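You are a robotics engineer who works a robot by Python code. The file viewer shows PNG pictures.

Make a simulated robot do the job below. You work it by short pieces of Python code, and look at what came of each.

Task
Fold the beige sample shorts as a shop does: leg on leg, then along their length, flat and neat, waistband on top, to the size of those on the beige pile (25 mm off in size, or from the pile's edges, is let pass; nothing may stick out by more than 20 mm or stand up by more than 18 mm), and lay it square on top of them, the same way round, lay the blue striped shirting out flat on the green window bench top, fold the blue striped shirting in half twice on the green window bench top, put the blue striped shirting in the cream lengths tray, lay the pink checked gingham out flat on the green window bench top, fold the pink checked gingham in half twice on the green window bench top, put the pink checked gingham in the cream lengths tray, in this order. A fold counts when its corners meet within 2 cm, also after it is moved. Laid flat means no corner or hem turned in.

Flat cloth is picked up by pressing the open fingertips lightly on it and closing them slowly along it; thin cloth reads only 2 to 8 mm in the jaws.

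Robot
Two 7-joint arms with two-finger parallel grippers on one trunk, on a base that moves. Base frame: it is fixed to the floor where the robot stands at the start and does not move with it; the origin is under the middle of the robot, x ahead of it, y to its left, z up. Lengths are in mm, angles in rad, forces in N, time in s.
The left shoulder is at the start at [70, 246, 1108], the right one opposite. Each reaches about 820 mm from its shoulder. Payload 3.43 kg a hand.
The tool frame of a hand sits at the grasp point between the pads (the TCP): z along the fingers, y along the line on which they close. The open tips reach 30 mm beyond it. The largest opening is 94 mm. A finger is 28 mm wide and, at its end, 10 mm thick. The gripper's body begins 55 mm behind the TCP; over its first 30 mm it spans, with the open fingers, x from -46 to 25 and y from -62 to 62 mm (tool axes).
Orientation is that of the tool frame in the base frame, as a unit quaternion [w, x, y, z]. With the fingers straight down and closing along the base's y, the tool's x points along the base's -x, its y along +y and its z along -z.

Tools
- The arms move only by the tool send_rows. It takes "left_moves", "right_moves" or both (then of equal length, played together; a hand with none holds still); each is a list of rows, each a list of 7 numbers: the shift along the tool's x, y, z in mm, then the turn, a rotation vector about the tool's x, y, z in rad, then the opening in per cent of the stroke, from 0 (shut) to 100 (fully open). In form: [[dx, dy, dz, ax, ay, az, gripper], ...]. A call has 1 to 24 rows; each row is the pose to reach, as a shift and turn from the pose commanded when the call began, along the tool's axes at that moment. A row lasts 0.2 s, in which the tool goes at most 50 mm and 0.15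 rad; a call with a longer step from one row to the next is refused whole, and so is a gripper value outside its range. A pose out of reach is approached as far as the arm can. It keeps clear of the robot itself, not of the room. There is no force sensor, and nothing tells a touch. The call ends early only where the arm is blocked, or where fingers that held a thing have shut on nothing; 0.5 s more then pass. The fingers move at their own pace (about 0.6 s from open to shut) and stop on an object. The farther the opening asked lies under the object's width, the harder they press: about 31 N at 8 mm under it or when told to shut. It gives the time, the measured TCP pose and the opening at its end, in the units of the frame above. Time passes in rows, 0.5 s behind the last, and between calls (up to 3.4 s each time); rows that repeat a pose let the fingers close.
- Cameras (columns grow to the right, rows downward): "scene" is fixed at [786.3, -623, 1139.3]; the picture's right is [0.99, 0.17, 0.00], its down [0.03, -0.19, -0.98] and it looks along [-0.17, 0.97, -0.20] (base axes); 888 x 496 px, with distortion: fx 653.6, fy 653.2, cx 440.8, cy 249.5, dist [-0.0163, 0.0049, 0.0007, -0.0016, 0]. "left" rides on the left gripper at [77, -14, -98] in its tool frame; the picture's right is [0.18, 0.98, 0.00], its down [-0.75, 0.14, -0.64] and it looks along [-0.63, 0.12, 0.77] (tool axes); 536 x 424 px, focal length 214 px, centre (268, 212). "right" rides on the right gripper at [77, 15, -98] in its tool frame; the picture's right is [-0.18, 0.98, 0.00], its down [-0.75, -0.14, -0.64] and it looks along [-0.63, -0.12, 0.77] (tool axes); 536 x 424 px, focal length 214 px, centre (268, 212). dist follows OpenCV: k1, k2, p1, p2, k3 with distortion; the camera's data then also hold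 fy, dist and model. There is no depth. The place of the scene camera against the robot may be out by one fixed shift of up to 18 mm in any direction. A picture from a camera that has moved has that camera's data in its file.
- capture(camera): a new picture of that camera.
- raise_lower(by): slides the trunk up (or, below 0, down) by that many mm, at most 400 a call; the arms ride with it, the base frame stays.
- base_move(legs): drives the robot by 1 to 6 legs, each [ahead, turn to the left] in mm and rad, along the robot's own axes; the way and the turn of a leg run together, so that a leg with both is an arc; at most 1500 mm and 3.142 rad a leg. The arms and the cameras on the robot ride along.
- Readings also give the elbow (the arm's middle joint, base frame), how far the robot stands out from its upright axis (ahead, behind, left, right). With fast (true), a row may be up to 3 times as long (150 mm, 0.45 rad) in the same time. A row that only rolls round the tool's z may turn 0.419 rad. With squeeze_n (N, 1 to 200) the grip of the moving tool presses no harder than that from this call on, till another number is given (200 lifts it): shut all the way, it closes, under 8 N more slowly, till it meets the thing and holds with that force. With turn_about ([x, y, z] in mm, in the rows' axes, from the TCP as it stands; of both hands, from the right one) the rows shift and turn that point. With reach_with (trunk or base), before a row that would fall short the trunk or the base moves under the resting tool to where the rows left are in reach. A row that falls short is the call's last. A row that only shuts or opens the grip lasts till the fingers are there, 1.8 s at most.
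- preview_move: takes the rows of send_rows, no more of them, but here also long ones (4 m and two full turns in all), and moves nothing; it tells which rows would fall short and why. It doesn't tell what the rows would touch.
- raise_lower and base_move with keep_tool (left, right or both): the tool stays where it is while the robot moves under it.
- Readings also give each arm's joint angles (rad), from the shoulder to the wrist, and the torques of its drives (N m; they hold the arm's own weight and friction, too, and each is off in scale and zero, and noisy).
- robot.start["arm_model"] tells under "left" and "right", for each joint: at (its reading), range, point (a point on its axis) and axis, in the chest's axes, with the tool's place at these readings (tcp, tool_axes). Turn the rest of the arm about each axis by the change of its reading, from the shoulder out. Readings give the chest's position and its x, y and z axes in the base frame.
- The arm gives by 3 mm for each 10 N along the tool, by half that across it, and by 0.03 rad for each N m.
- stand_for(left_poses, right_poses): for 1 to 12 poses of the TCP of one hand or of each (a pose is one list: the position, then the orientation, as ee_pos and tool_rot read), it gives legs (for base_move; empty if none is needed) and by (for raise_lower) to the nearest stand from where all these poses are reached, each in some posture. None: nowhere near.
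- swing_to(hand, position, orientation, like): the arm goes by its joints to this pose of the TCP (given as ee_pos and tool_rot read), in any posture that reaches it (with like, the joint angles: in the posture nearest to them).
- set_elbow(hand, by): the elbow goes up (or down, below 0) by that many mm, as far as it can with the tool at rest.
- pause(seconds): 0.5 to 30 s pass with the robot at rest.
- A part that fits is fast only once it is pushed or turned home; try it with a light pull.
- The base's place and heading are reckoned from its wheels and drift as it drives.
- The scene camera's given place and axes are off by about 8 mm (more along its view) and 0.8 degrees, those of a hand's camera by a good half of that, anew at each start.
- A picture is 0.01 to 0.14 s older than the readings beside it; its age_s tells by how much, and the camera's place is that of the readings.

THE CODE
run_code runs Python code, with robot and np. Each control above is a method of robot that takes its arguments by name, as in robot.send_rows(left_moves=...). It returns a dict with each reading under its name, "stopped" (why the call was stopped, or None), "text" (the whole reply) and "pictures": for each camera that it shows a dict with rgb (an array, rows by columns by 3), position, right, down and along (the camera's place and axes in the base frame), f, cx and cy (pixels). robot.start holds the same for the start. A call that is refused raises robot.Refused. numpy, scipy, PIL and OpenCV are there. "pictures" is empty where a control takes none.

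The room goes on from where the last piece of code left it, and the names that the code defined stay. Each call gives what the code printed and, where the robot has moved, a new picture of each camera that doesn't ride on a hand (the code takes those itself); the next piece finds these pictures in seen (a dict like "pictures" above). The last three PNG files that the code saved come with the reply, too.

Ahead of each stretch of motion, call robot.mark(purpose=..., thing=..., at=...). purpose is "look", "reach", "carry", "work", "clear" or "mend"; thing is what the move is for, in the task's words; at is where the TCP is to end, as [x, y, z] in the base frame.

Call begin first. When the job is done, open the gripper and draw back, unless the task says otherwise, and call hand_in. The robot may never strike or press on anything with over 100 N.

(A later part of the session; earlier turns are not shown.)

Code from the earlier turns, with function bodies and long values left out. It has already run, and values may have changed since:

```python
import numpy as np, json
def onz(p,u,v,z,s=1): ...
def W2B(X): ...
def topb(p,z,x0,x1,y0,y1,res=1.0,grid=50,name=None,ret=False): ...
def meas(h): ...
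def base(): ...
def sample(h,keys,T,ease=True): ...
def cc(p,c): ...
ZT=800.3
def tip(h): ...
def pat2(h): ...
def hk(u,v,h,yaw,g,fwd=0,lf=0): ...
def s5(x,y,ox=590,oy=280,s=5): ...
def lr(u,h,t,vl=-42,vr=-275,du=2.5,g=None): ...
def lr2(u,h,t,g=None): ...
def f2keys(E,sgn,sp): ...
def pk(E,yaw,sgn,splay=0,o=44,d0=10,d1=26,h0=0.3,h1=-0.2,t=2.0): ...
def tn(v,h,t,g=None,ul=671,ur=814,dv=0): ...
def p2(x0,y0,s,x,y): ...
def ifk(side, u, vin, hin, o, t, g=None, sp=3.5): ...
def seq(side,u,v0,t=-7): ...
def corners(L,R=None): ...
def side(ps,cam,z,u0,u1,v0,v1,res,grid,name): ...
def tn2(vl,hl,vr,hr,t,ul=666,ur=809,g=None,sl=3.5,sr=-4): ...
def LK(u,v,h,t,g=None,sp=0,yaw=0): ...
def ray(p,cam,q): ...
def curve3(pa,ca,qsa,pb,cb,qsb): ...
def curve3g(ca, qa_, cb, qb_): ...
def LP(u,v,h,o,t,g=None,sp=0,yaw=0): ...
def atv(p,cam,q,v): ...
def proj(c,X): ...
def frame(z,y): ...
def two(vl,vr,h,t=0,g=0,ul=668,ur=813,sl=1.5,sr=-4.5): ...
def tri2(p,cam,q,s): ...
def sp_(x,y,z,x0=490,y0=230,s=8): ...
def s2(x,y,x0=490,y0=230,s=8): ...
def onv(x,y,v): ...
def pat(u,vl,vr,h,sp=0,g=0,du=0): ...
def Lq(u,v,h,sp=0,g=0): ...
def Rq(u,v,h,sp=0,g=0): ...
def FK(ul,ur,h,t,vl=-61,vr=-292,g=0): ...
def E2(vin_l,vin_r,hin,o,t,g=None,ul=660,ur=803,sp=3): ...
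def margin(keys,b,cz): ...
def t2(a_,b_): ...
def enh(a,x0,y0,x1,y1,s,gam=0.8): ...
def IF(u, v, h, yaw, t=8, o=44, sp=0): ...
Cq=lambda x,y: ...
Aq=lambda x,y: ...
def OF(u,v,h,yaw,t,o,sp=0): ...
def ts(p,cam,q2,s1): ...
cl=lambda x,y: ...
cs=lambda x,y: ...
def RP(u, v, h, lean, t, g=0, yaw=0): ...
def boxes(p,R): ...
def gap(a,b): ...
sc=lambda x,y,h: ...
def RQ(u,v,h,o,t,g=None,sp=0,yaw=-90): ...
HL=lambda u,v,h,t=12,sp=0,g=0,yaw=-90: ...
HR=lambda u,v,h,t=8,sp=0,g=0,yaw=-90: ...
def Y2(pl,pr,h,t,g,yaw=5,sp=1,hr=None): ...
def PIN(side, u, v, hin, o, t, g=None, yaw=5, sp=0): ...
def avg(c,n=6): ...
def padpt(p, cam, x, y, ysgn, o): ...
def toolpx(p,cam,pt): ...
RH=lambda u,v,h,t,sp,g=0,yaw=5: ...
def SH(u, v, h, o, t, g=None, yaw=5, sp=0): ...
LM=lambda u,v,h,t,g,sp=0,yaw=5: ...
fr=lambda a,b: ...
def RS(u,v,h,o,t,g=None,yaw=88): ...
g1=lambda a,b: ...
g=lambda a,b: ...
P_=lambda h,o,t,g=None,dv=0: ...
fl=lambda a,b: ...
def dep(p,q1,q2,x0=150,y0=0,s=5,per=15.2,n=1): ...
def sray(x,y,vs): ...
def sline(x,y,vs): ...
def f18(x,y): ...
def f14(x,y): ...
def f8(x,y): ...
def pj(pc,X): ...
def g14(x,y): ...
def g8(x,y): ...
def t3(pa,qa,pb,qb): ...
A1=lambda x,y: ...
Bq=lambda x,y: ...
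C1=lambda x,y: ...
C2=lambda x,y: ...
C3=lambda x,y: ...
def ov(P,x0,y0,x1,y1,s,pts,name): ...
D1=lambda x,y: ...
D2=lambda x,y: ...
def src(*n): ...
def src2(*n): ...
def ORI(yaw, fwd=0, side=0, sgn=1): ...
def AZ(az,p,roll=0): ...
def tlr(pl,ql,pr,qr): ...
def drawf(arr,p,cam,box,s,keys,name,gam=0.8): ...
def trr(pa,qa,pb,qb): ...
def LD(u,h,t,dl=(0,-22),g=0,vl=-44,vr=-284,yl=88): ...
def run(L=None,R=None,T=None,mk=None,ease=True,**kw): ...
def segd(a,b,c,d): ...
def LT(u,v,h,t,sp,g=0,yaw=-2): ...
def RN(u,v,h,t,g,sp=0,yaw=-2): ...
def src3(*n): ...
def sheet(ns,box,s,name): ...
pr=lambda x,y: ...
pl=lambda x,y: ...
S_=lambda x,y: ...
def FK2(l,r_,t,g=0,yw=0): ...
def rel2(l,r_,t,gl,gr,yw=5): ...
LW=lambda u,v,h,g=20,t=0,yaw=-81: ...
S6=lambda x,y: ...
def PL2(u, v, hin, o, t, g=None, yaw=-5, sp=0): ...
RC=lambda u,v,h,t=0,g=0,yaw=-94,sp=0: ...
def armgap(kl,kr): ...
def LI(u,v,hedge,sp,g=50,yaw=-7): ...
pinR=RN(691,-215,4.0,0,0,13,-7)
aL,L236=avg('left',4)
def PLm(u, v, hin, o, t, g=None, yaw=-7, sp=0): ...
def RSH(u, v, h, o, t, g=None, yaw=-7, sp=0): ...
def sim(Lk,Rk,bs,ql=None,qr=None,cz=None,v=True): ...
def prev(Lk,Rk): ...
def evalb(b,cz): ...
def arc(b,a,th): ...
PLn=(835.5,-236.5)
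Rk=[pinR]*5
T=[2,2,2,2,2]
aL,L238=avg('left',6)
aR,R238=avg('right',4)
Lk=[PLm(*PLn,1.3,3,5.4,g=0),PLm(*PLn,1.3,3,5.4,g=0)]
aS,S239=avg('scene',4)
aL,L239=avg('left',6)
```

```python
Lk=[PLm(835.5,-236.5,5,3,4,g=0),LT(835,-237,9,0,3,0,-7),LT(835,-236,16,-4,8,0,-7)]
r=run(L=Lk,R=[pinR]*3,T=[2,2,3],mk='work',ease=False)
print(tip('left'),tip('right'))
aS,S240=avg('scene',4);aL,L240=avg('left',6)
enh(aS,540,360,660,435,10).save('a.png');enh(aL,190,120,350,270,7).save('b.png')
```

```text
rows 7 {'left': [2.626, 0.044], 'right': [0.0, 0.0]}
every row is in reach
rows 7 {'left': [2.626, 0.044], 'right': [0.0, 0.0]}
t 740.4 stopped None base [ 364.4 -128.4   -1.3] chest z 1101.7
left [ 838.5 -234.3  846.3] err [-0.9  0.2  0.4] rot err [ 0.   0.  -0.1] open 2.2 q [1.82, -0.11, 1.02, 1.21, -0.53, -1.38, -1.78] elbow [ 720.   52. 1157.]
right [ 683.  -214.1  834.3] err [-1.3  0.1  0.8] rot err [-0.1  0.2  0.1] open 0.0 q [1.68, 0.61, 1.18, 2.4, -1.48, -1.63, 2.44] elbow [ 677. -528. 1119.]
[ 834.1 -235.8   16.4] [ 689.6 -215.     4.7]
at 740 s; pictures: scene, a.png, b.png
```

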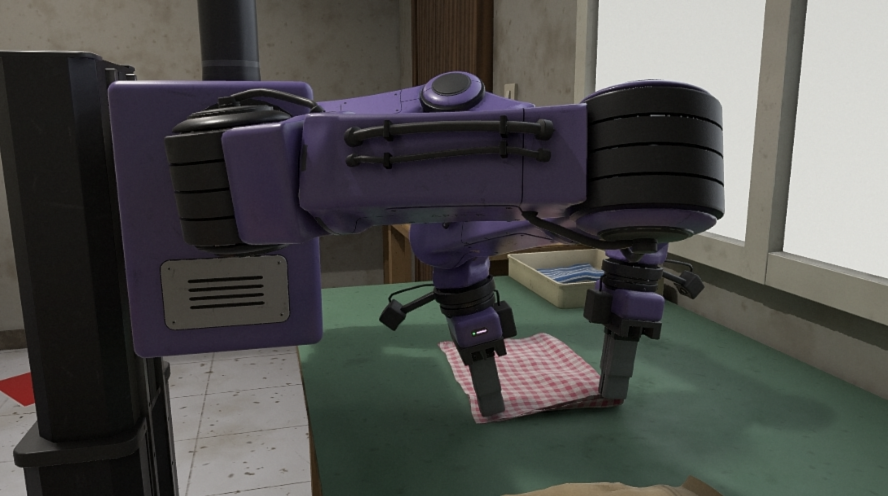

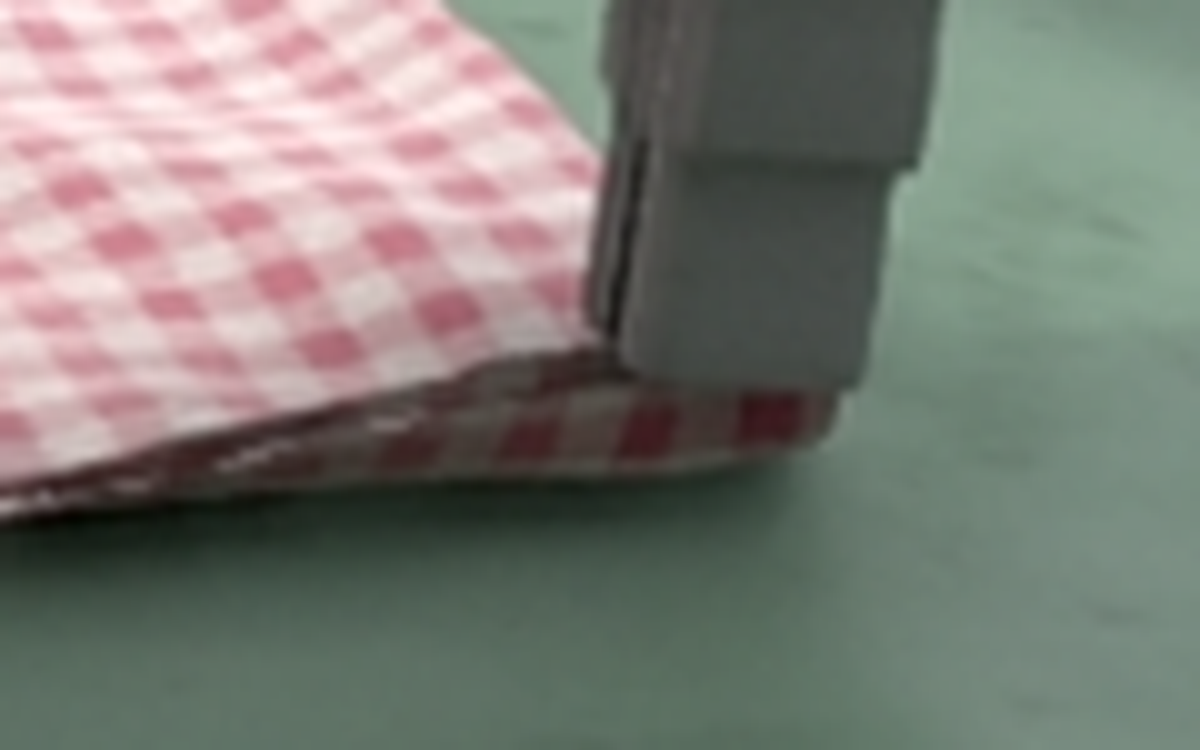

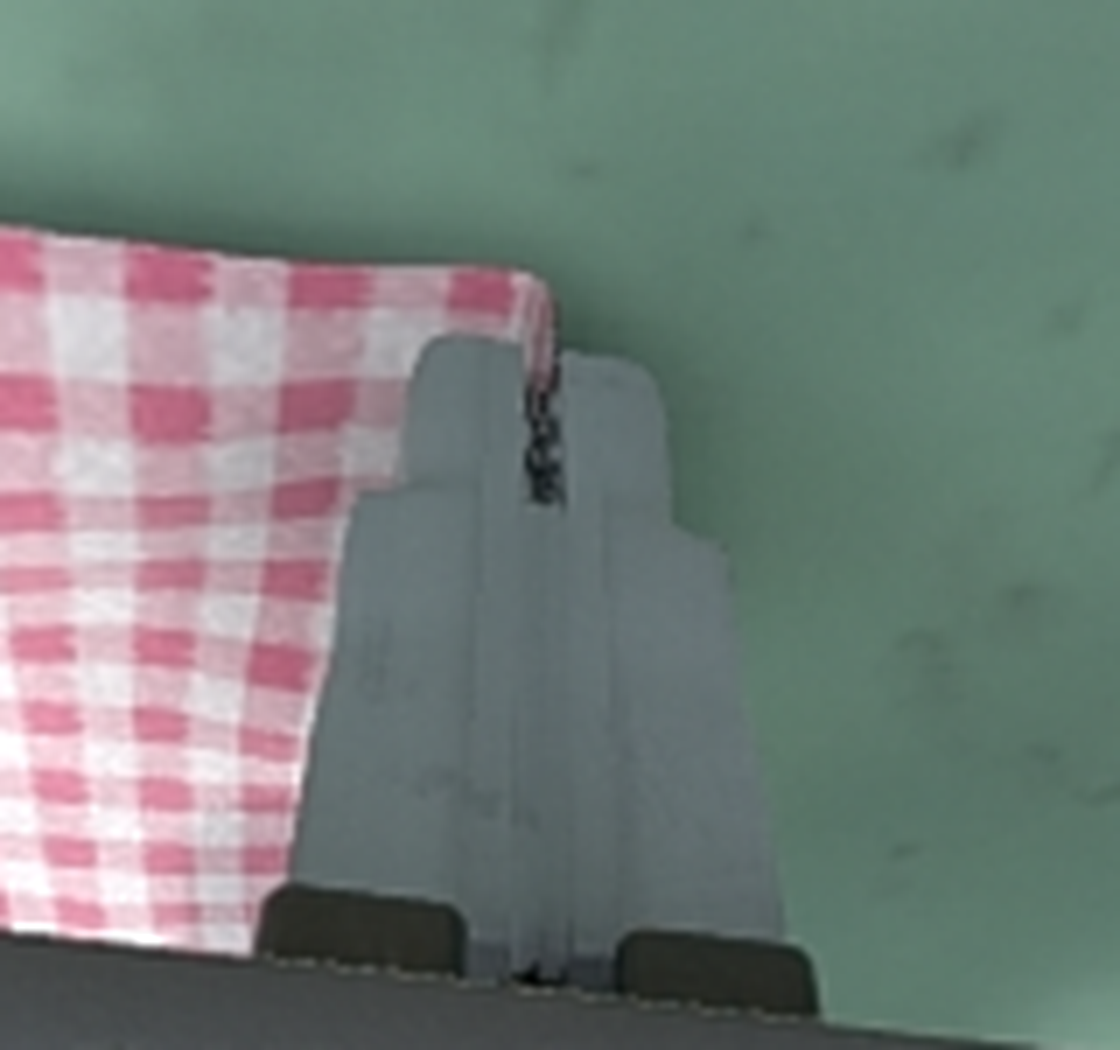

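```python
Lk=[LT(835,-236,17,-4,8,0,-7),LT(835,-235,21,-5,10,0,-7),LT(835,-233,25,-5,10,0,-7),LT(835,-232,28,-5,10,0,-7),LT(835,-231,29,-5,10,0,-7)]
Rk=[RN(692,-215,14,0,0,12,-7),RN(708,-224,28,9,22,8,-7),RSH(732,-256,24,40,25,sp=3),RSH(749,-261,12,46,39,sp=2),RSH(755,-258,8.6,47,45,sp=3)]
T=[2,2,3,3,2]
SL=sample('left',Lk,T);SR=sample('right',Rk,T);G_=[gap(a,b) for a,b in zip(SL,SR)];print(G_)
sim(Lk,Rk,[base()]*5)
if min(G_)>=15:
    r=run(L=Lk,R=Rk,T=T,mk='reach')
print(tip('left'),tip('right'))
aS,S241=avg('scene',4);aL,L241=avg('left',6);aR,R241=avg('right',8)
enh(aS,430,320,680,450,5).save('a.png');enh(aR,150,40,420,290,4,0.7).save('b.png')
```

```text
[83, 81, 74, 61, 49, 38, 34, 37, 32, 30, 31, 32]
b [ 364. -128.   -1.] gap 81 arm 193 L [ 1.82 -0.12  1.02  1.19 -0.53 -1.39 -1.78] 0 R [ 1.7   0.63  1.2   2.4  -1.43 -1.63  2.41] 0
b [ 364. -128.   -1.] gap 61 arm 191 L [ 1.8  -0.11  1.04  1.16 -0.49 -1.43 -1.8 ] 0 R [ 1.66  0.85  1.27  2.42 -1.44 -1.47  2.14] 0
b [ 364. -128.   -1.] gap 34 arm 190 L [ 1.81 -0.1   1.04  1.18 -0.49 -1.43 -1.8 ] 0 R [ 1.55  1.13  1.34  2.36 -1.39 -1.13  1.65] 0
b [ 364. -128.   -1.] gap 30 arm 209 L [ 1.82 -0.09  1.05  1.18 -0.48 -1.44 -1.8 ] 0 R [ 1.43  1.26  1.37  2.29 -1.28 -0.84  1.22] 0
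b [ 364. -128.   -1.] gap 32 arm 218 L [ 1.82 -0.09  1.05  1.19 -0.48 -1.44 -1.8 ] 0 R [ 1.37  1.29  1.38  2.26 -1.21 -0.72  1.04] 0
rows 12 {'left': [2.329, 0.02], 'right': [14.955, 0.105]}
every row is in reach
rows 12 {'left': [2.329, 0.02], 'right': [14.955, 0.105]}
t 743.3 stopped None base [ 364.4 -128.4   -1.3] chest z 1101.8
left [ 839.5 -229.1  859. ] err [-0.9 -0.1  0.3] rot err [ 0.1  0.  -0. ] open 1.9 q [1.83, -0.08, 1.04, 1.2, -0.48, -1.43, -1.79] elbow [ 721.   58. 1161.]
right [ 751.7 -262.8  847.3] err [-1.1 -0.5  0.6] rot err [-0.  -0.2  0. ] open 47.2 q [1.38, 1.28, 1.37, 2.27, -1.22, -0.71, 1.04] elbow [ 527. -650. 1075.]
[ 834.1 -231.    29.3] [ 755.9 -242.    25.8]
at 743 s; pictures: scene, a.png, b.png
```

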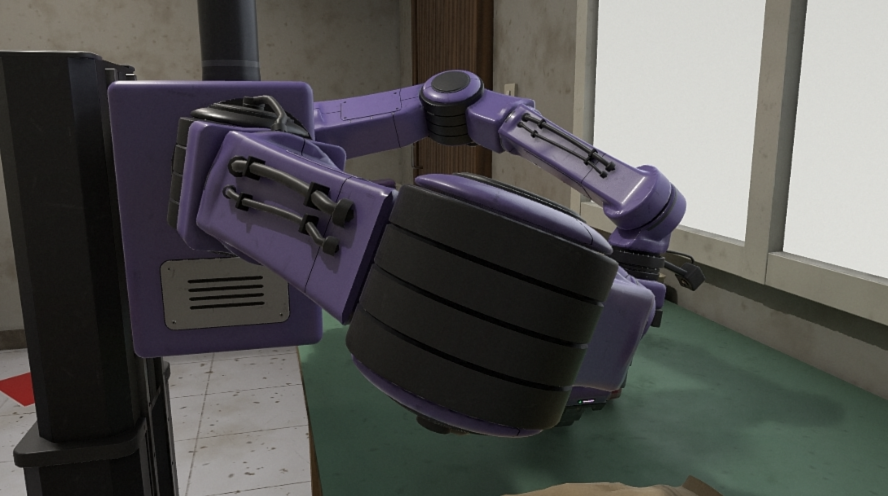

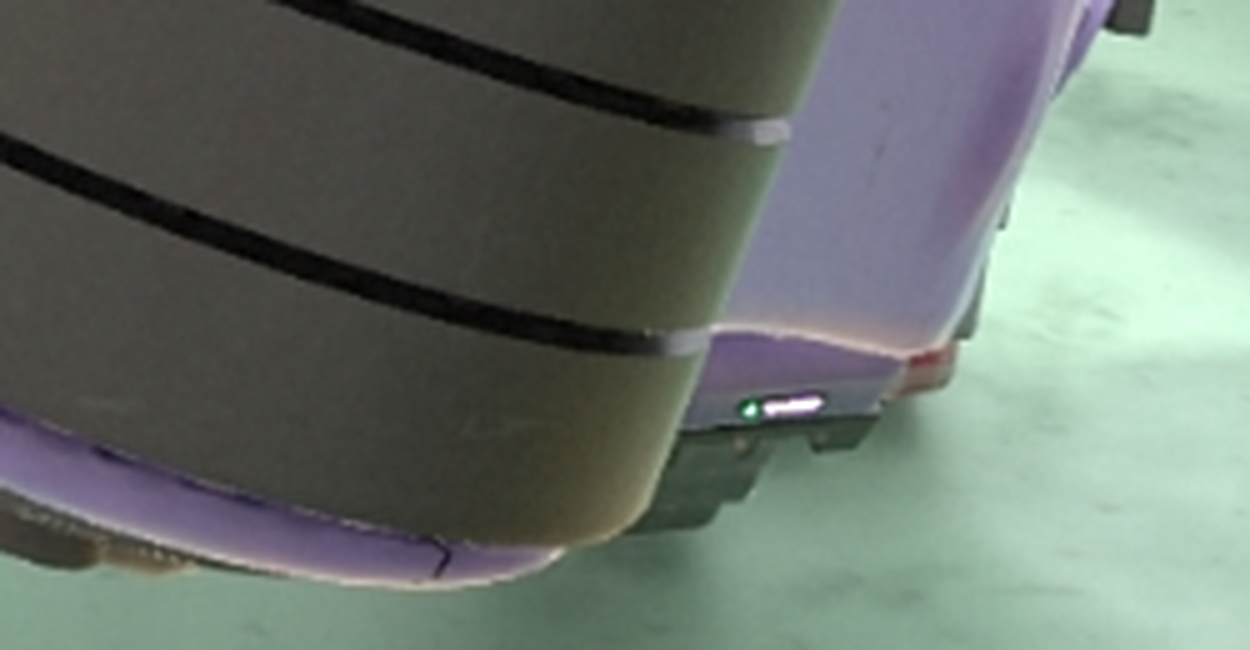

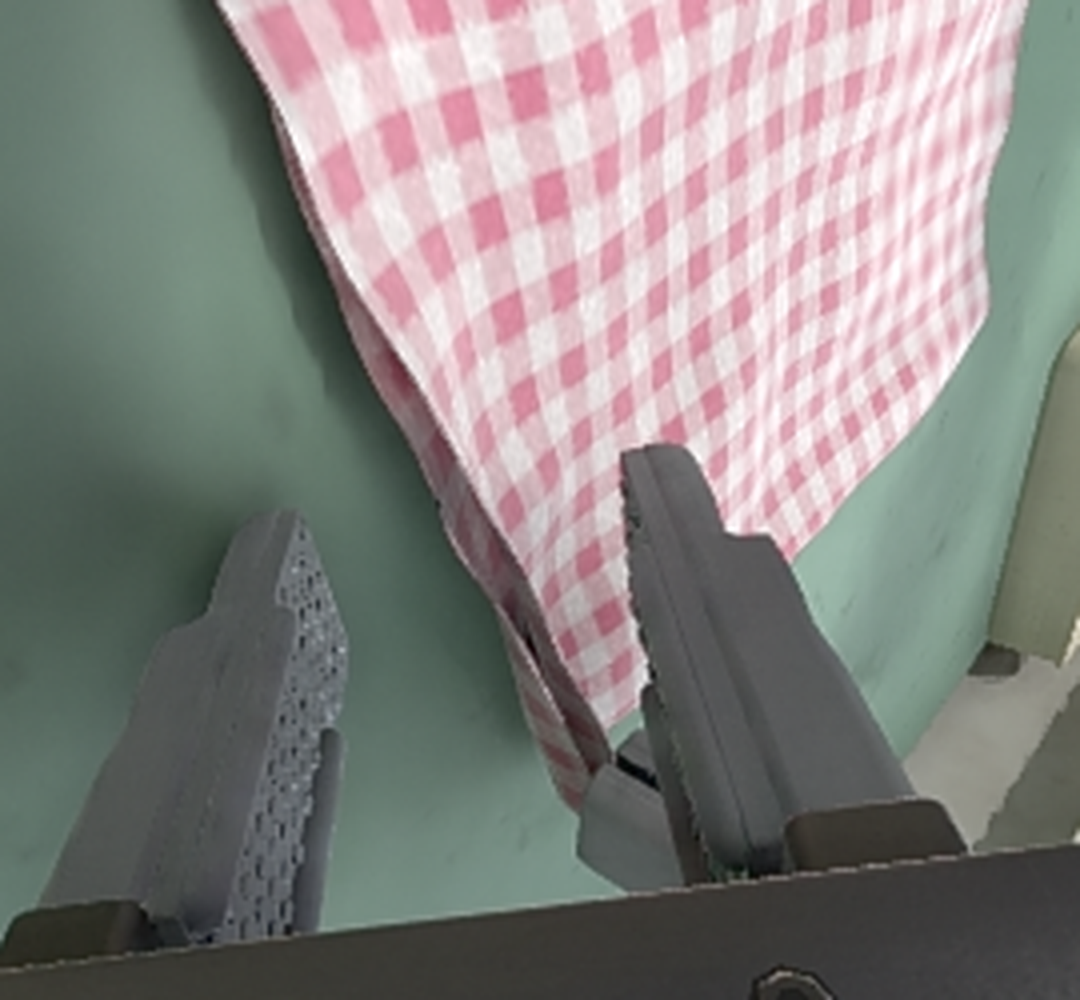

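```python
enh(aL,180,100,400,280,6,0.7).save('a.png')
def rayB(p,cam,q):
    c=cc(p,cam);o=W2B(c['position']);a=W2B(onz(c,*q,ZT,2));o=o-[0,0,ZT];a=a-[0,0,ZT];return o,(a-o)/np.linalg.norm(a-o)
qr=lambda x,y:p2(150,40,4,x,y)
for nm,q in[('b0',(300,215)),('b1',(350,340)),('b2',(405,440)),('b3',(450,540)),('b4',(500,610)),('t2',(420,390)),('t3',(480,500))]:
    o,d=rayB(R241,'right',qr(*q));print(nm,[ (o+d*(h-o[2])/d[2]).round(0).tolist() for h in(3,8,13,18,23)])
print(o)
```

```text
b0 [[708.0, -234.0, 3.0], [707.0, -237.0, 8.0], [705.0, -240.0, 13.0], [703.0, -244.0, 18.0], [702.0, -247.0, 23.0]]
b1 [[727.0, -234.0, 3.0], [724.0, -237.0, 8.0], [722.0, -240.0, 13.0], [719.0, -243.0, 18.0], [717.0, -246.0, 23.0]]
b2 [[746.0, -231.0, 3.0], [743.0, -234.0, 8.0], [740.0, -238.0, 13.0], [736.0, -241.0, 18.0], [733.0, -244.0, 23.0]]
b3 [[770.0, -230.0, 3.0], [765.0, -233.0, 8.0], [761.0, -236.0, 13.0], [757.0, -239.0, 18.0], [752.0, -243.0, 23.0]]
b4 [[794.0, -224.0, 3.0], [788.0, -227.0, 8.0], [783.0, -231.0, 13.0], [777.0, -234.0, 18.0], [772.0, -238.0, 23.0]]
t2 [[741.0, -225.0, 3.0], [738.0, -228.0, 8.0], [735.0, -232.0, 13.0], [731.0, -235.0, 18.0], [728.0, -239.0, 23.0]]
t3 [[767.0, -220.0, 3.0], [763.0, -224.0, 8.0], [759.0, -227.0, 13.0], [754.0, -231.0, 18.0], [750.0, -235.0, 23.0]]
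[ 671.73816118 -302.63162561  114.18429462]
at 743 s; pictures: a.png
```

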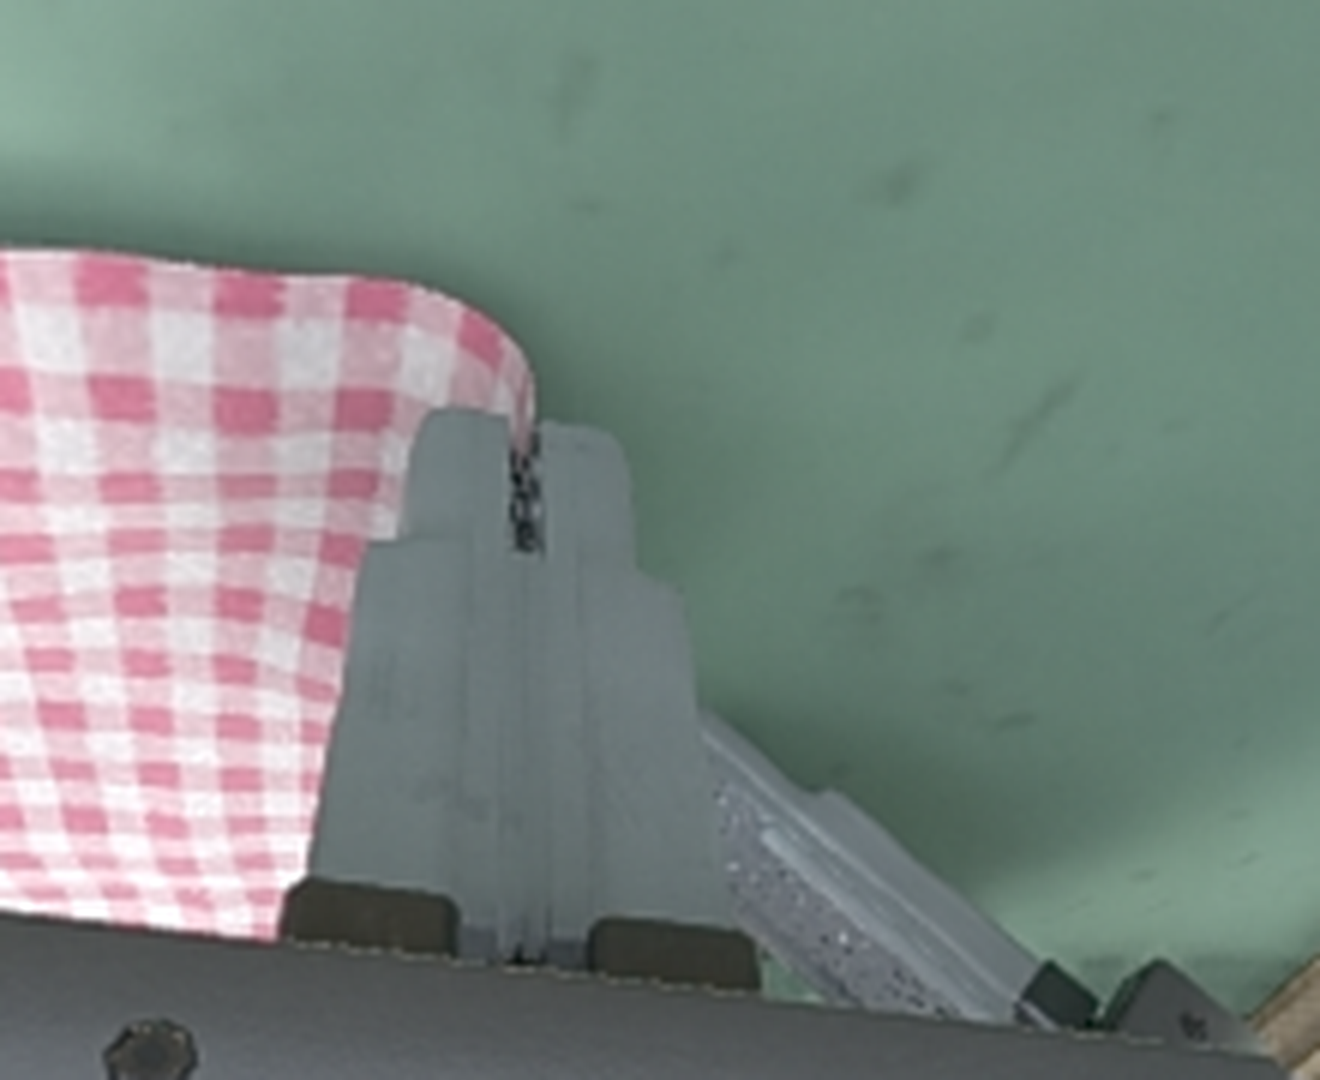

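```python
Lk=[LT(835,-230,35,-5,11,0,-7),LT(835,-229.5,37,-5,11,0,-7),LT(835,-229.5,37,-5,11,0,-7)]
Rk=[RSH(762,-250,7.8,46,45,sp=5),RSH(764,-238,7.6,46,45,sp=5),RSH(765,-223,7.6,45,45,sp=5)]
T=[2,2,2]
SL=sample('left',Lk,T);SR=sample('right',Rk,T);G_=[gap(a,b) for a,b in zip(SL,SR)];print(G_)
if min(G_)>=15:
    r=run(L=Lk,R=Rk,T=T,mk='reach')
print(tip('left'),tip('right'))
aL,L242=avg('left',6);aR,R242=avg('right',8)
enh(aR,0,0,536,300,2,0.7).save('a.png');enh(aR,150,40,420,290,4,0.7).save('b.png')
```

```text
[31, 28, 26, 24, 24, 24]
rows 6 {'left': [3.07, 0.01], 'right': [8.265, 0.02]}
every row is in reach
rows 6 {'left': [3.07, 0.01], 'right': [8.265, 0.02]}
t 744.9 stopped None base [ 364.4 -128.4   -1.3] chest z 1101.5
left [ 839.8 -227.4  867.2] err [-1.2  0.3  0.6] rot err [-0.2 -0.1  0.2] open 1.9 q [1.84, -0.07, 1.05, 1.2, -0.45, -1.46, -1.79] elbow [ 721.   61. 1163.]
right [ 760.9 -227.9  845.6] err [-0.9 -0.   0.7] rot err [ 0.2 -0.2  0. ] open 44.3 q [1.36, 1.17, 1.38, 2.26, -1.43, -0.66, 1.26] elbow [ 559. -635. 1067.]
[ 833.8 -229.3   37.6] [ 766.2 -207.2   24.3]
at 745 s; pictures: scene, a.png, b.png
```

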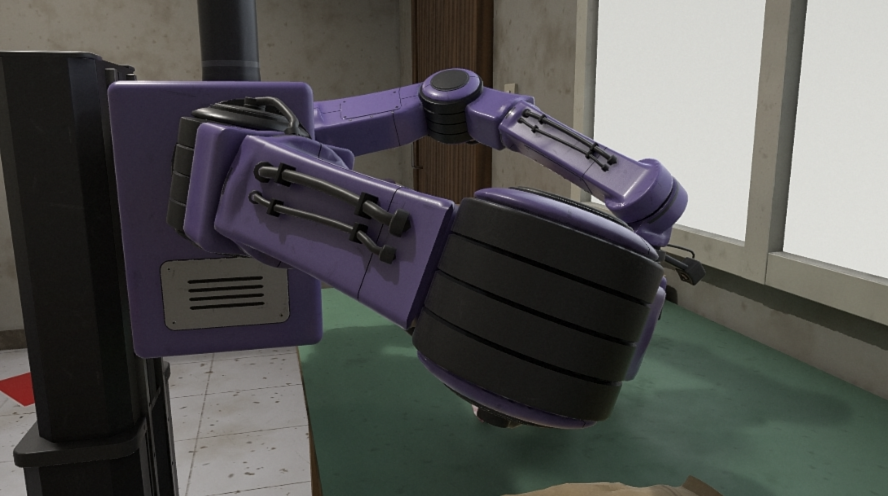

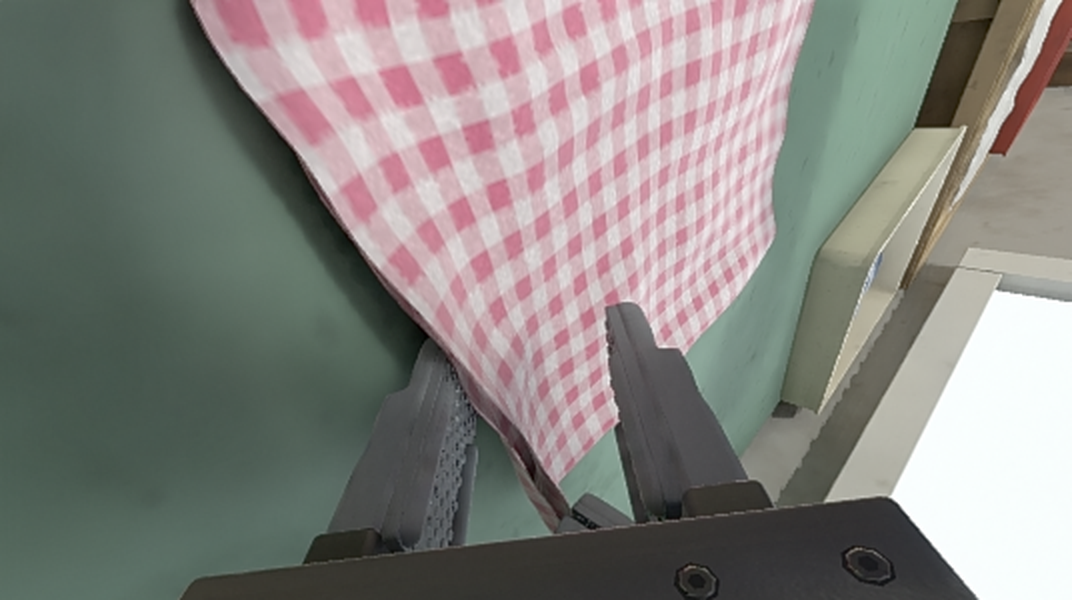

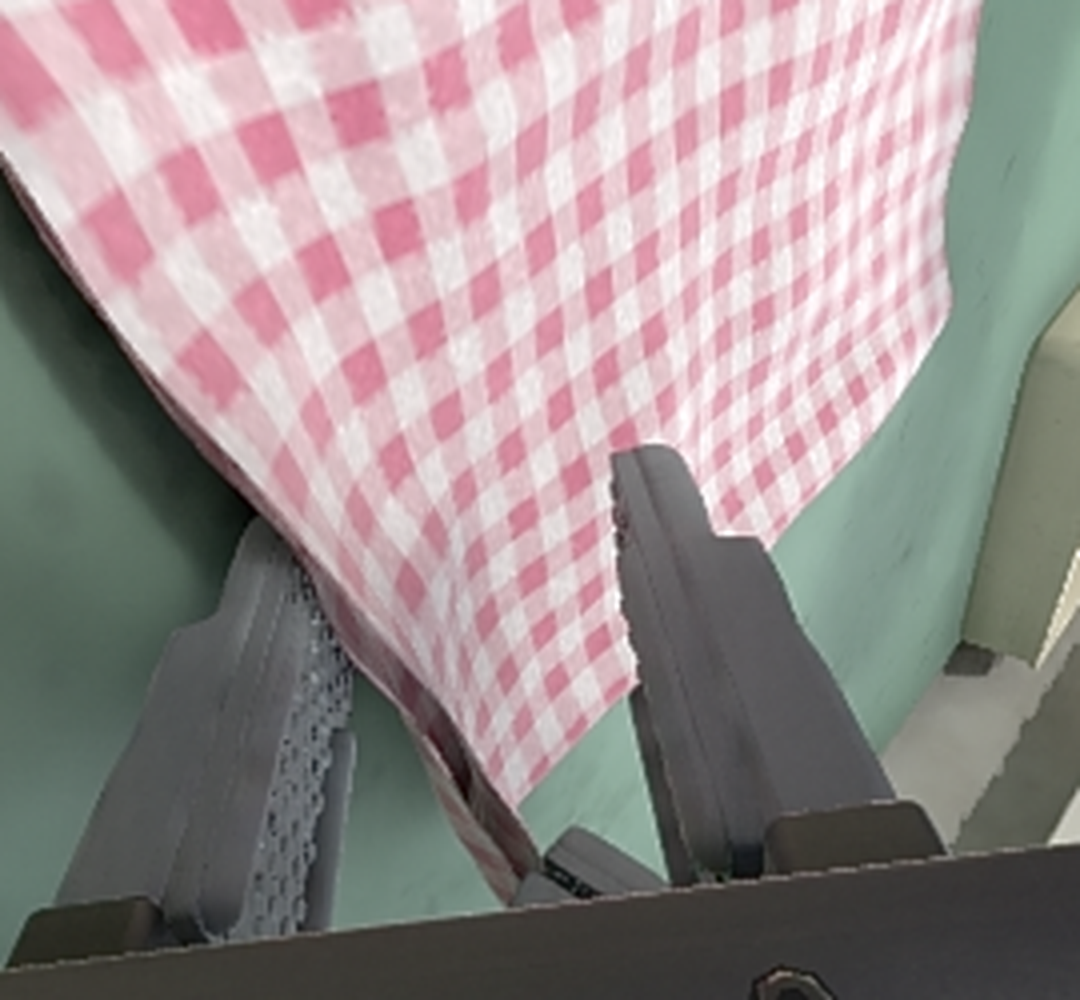

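```python
for nm,q in[('e0',(192,2)),('e1',(235,75)),('e2',(297,152)),('e3',(370,270)),('e4',(430,335))]:
    o,d=rayB(R242,'right',q);print(nm,[ (o+d*(h-o[2])/d[2]).round(0).tolist() for h in(3,8,13,18)])
enh(aR,0,0,536,300,2,0.7)
aR_,_=None,None
topb(cc(R241,'right'),ZT+5,630,800,-280,-100,0.2,20,'a');topb(cc(R242,'right'),ZT+5,630,800,-280,-100,0.2,20,'b')
```

```text
e0 [[674.0, -232.0, 3.0], [674.0, -234.0, 8.0], [674.0, -236.0, 13.0], [674.0, -237.0, 18.0]]
e1 [[683.0, -233.0, 3.0], [683.0, -234.0, 8.0], [683.0, -236.0, 13.0], [682.0, -238.0, 18.0]]
e2 [[697.0, -231.0, 3.0], [696.0, -232.0, 8.0], [695.0, -234.0, 13.0], [694.0, -236.0, 18.0]]
e3 [[724.0, -231.0, 3.0], [722.0, -232.0, 8.0], [720.0, -234.0, 13.0], [717.0, -236.0, 18.0]]
e4 [[749.0, -226.0, 3.0], [746.0, -227.0, 8.0], [742.0, -229.0, 13.0], [739.0, -231.0, 18.0]]
at 745 s; pictures: a.png, b.png
```

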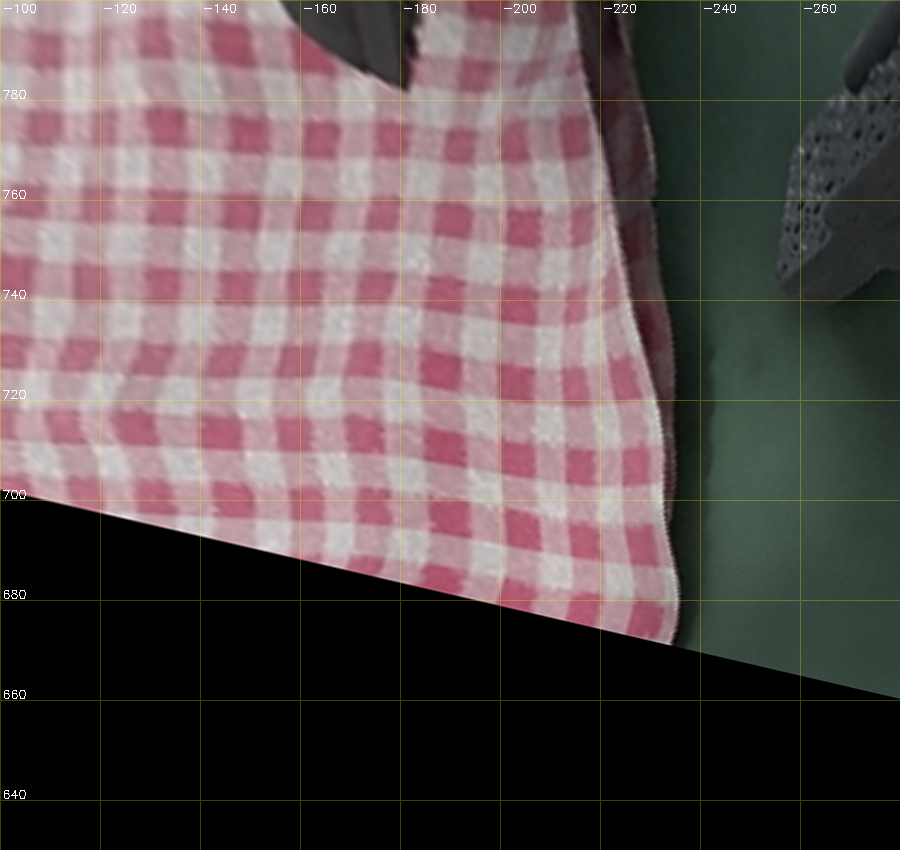

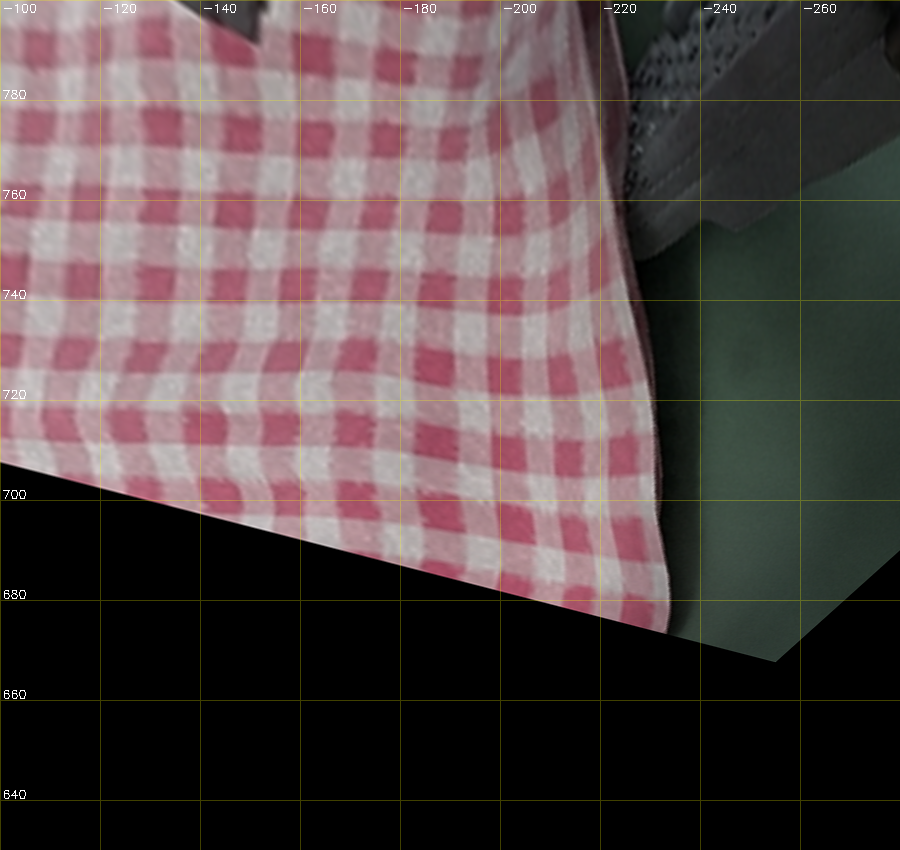

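```python
Lk=[LT(835,-229.5,37,-5,11,0,-7),LT(835,-230,35,-5,11,0,-7),LT(835,-231,32,-5,11,0,-7)]
Rk=[RSH(761,-215,7.6,45,45,sp=5),RSH(738,-213.5,7.6,44,45,sp=4),RSH(706,-213.5,7.5,44,45,sp=2)]
T=[2,2,3]
SL=sample('left',Lk,T);SR=sample('right',Rk,T);G_=[gap(a,b) for a,b in zip(SL,SR)];print(G_)
if min(G_)>=15:
    r=run(L=Lk,R=Rk,T=T,mk='reach')
print(tip('left'),tip('right'))
aL,L243=avg('left',6);aR,R243=avg('right',8)
enh(aR,0,0,536,300,2,0.7).save('a.png');enh(aR,130,40,400,290,4,0.7).save('b.png')
```

```text
[26, 28, 36, 43, 50, 59, 65]
rows 7 {'left': [1.29, 0.0], 'right': [13.121, 0.014]}
every row is in reach
rows 7 {'left': [1.29, 0.0], 'right': [13.121, 0.014]}
t 746.8 stopped None base [ 364.4 -128.4   -1.3] chest z 1101.5
left [ 839.8 -228.7  862.6] err [-1.2  0.5  1. ] rot err [-0.1 -0.1  0. ] open 1.9 q [1.83, -0.08, 1.05, 1.19, -0.46, -1.45, -1.8] elbow [ 721.   59. 1160.]
right [ 703.1 -218.8  845.1] err [-1.2  0.1  0.5] rot err [ 0.  -0.1 -0.1] open 44.3 q [1.37, 1.23, 1.32, 2.41, -1.54, -0.66, 1.37] elbow [ 541. -644. 1069.]
[ 833.8 -230.6   33. ] [ 706.8 -197.9   23.6]
at 747 s; pictures: scene, a.png, b.png
```

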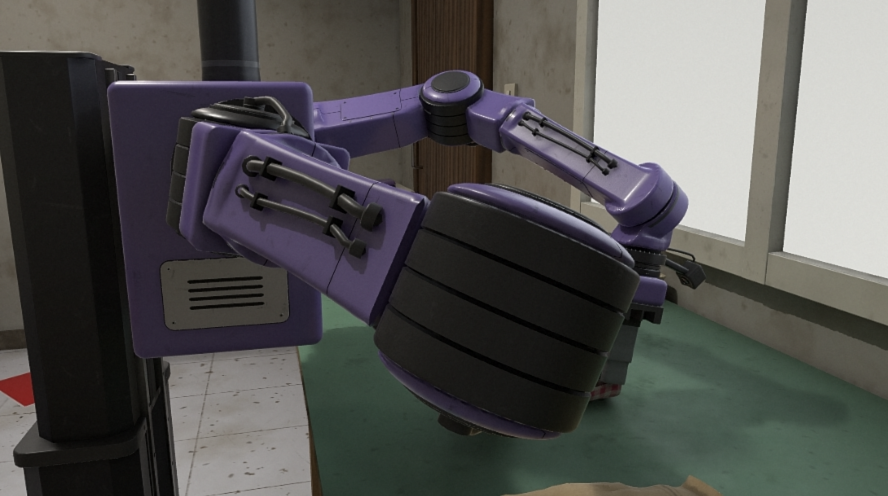

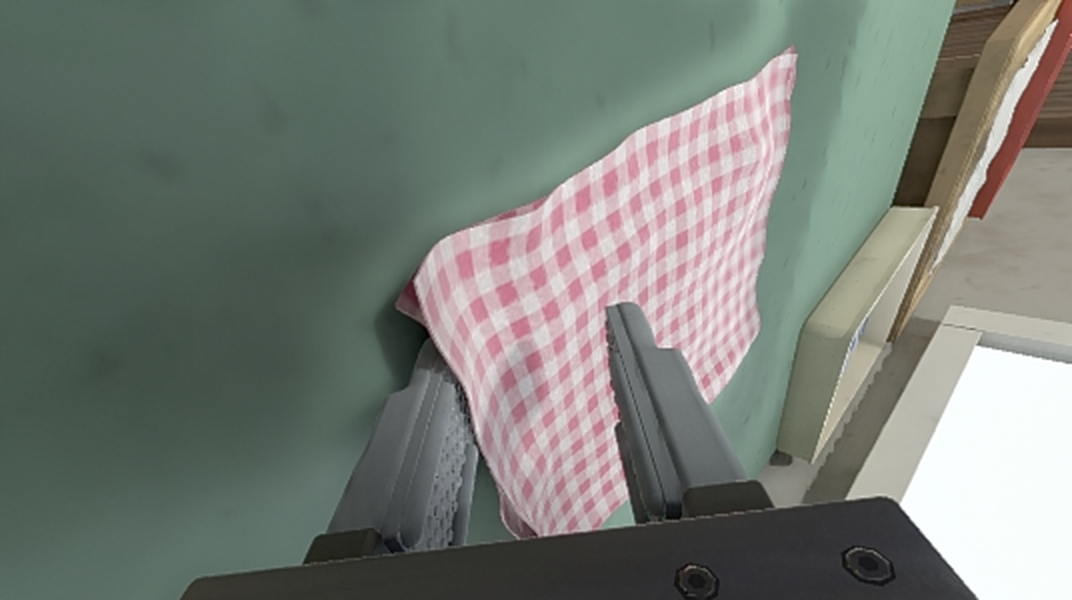

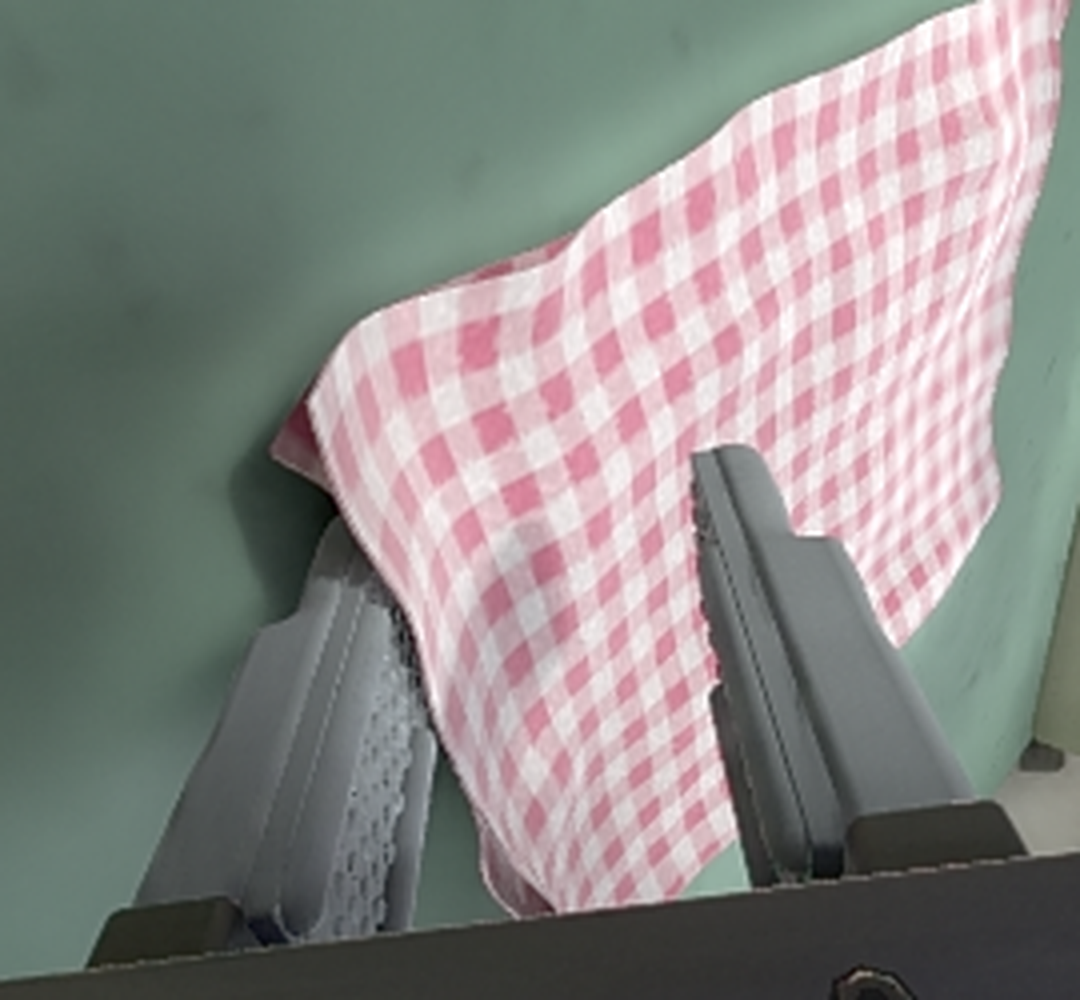

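```python
Lk=[LT(835,-231,32,-5,11,0,-7)]*2
Rk=[RSH(683,-212.5,7.5,42,45,sp=1),RSH(681,-212.3,7.5,24,44,sp=0)]
T=[3,3]
sim(Lk,Rk,[base()]*2)
r=run(L=Lk,R=Rk,T=T,mk='reach')
print(tip('left'),tip('right'))
aL,L244=avg('left',6);aR,R244=avg('right',10)
enh(aR,0,0,536,300,2,0.7).save('a.png');enh(aR,180,100,340,260,7,0.7).save('b.png')
```

```text
b [ 364. -128.   -1.] gap 85 arm 236 L [ 1.82 -0.1   1.05  1.17 -0.45 -1.46 -1.8 ] 0 R [ 1.35  1.27  1.3   2.47 -1.58 -0.66  1.38] 0
b [ 364. -128.   -1.] gap 88 arm 236 L [ 1.82 -0.1   1.05  1.17 -0.45 -1.46 -1.8 ] 0 R [ 1.35  1.28  1.29  2.46 -1.54 -0.68  1.34] 0
rows 6 {'left': [0.0, 0.0], 'right': [9.57, 0.01]}
every row is in reach
rows 6 {'left': [0.0, 0.0], 'right': [9.57, 0.01]}
t 748.5 stopped None base [ 364.4 -128.4   -1.3] chest z 1102.6
left [ 839.9 -228.6  862.7] err [-1.1  0.5  1.1] rot err [-0.2 -0.1  0.1] open 1.9 q [1.83, -0.08, 1.05, 1.19, -0.46, -1.45, -1.8] elbow [ 721.   59. 1161.]
right [ 677.8 -224.6  838.2] err [-1.7 -0.2  0.5] rot err [-0.1 -0.  -0.2] open 24.3 q [1.31, 1.28, 1.33, 2.46, -1.56, -0.69, 1.36] elbow [ 527. -649. 1067.]
[ 833.9 -230.6   33.1] [ 680.4 -203.9   16.3]
at 749 s; pictures: scene, a.png, b.png
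```

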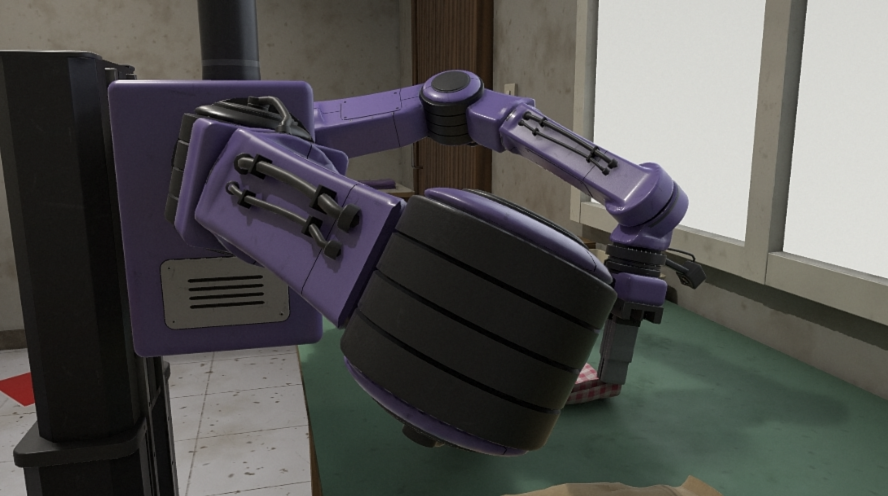

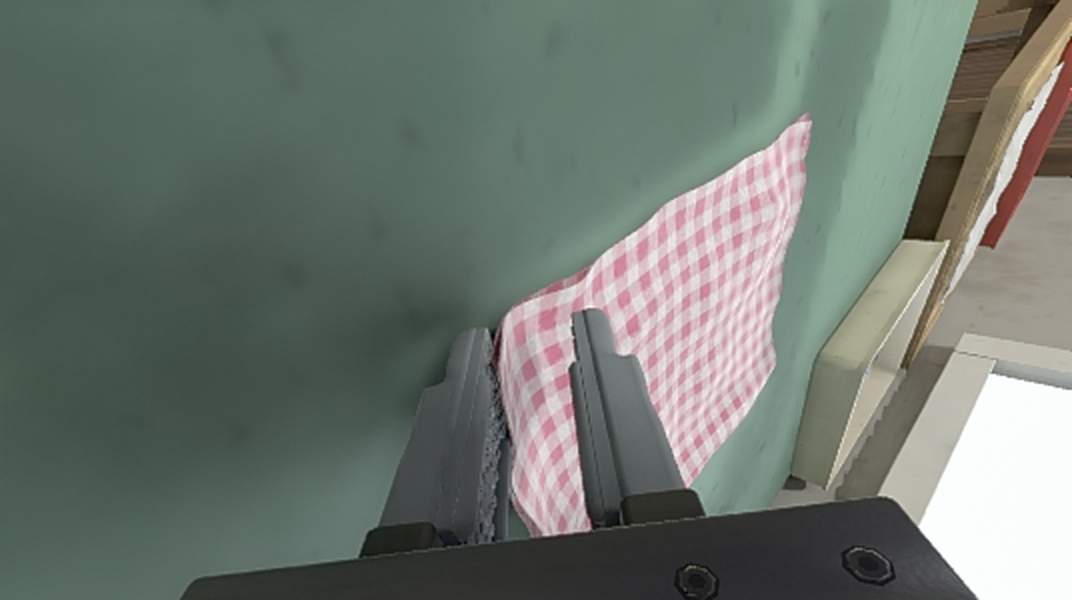

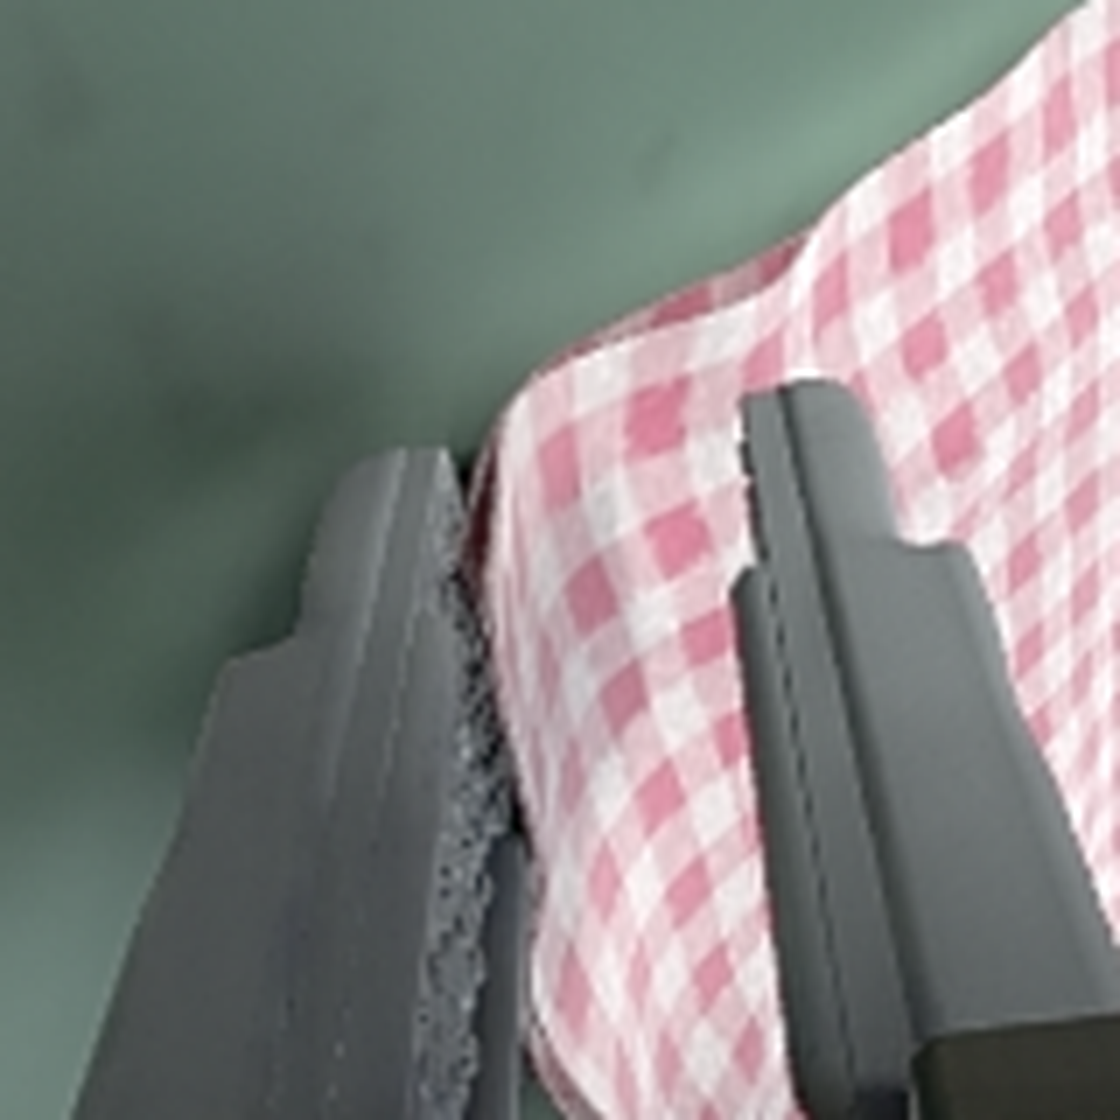

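```python
def toolray(p,cam,q):
    o,d=rayB(p,cam,q);P,R_=meas(cam);return R_.T@(o+[0,0,ZT]-P),R_.T@d
qr=lambda x,y:p2(180,100,7,x,y)
for nm,q in[('padtip',(443,450)),('topc',(485,605)),('botc',(468,520)),('bend',(505,420)),('edge far',(530,850))]:
    o,d=toolray(R244,'right',qr(*q));print(nm,[(o+d*(y-o[1])/d[1]).round(1).tolist() for y in(-12,-10,-8,-6)])
enh(aR,230,150,280,230,14,0.7).save('a.png')
enh(aL,150,150,400,280,5,0.7).save('b.png')
```

```text
padtip [[14.6, -12.0, 27.7], [19.1, -10.0, 18.5], [23.6, -8.0, 9.2], [28.1, -6.0, -0.1]]
topc [[-0.4, -12.0, 26.8], [5.3, -10.0, 17.6], [11.0, -8.0, 8.4], [16.7, -6.0, -0.8]]
botc [[6.7, -12.0, 29.7], [11.8, -10.0, 20.3], [16.9, -8.0, 10.9], [22.1, -6.0, 1.4]]
bend [[0.1, -12.0, 62.2], [5.8, -10.0, 50.1], [11.4, -8.0, 38.0], [17.1, -6.0, 25.9]]
edge far [[-20.7, -12.0, 16.3], [-13.3, -10.0, 8.0], [-6.0, -8.0, -0.4], [1.4, -6.0, -8.7]]
at 749 s; pictures: a.png, b.png
```

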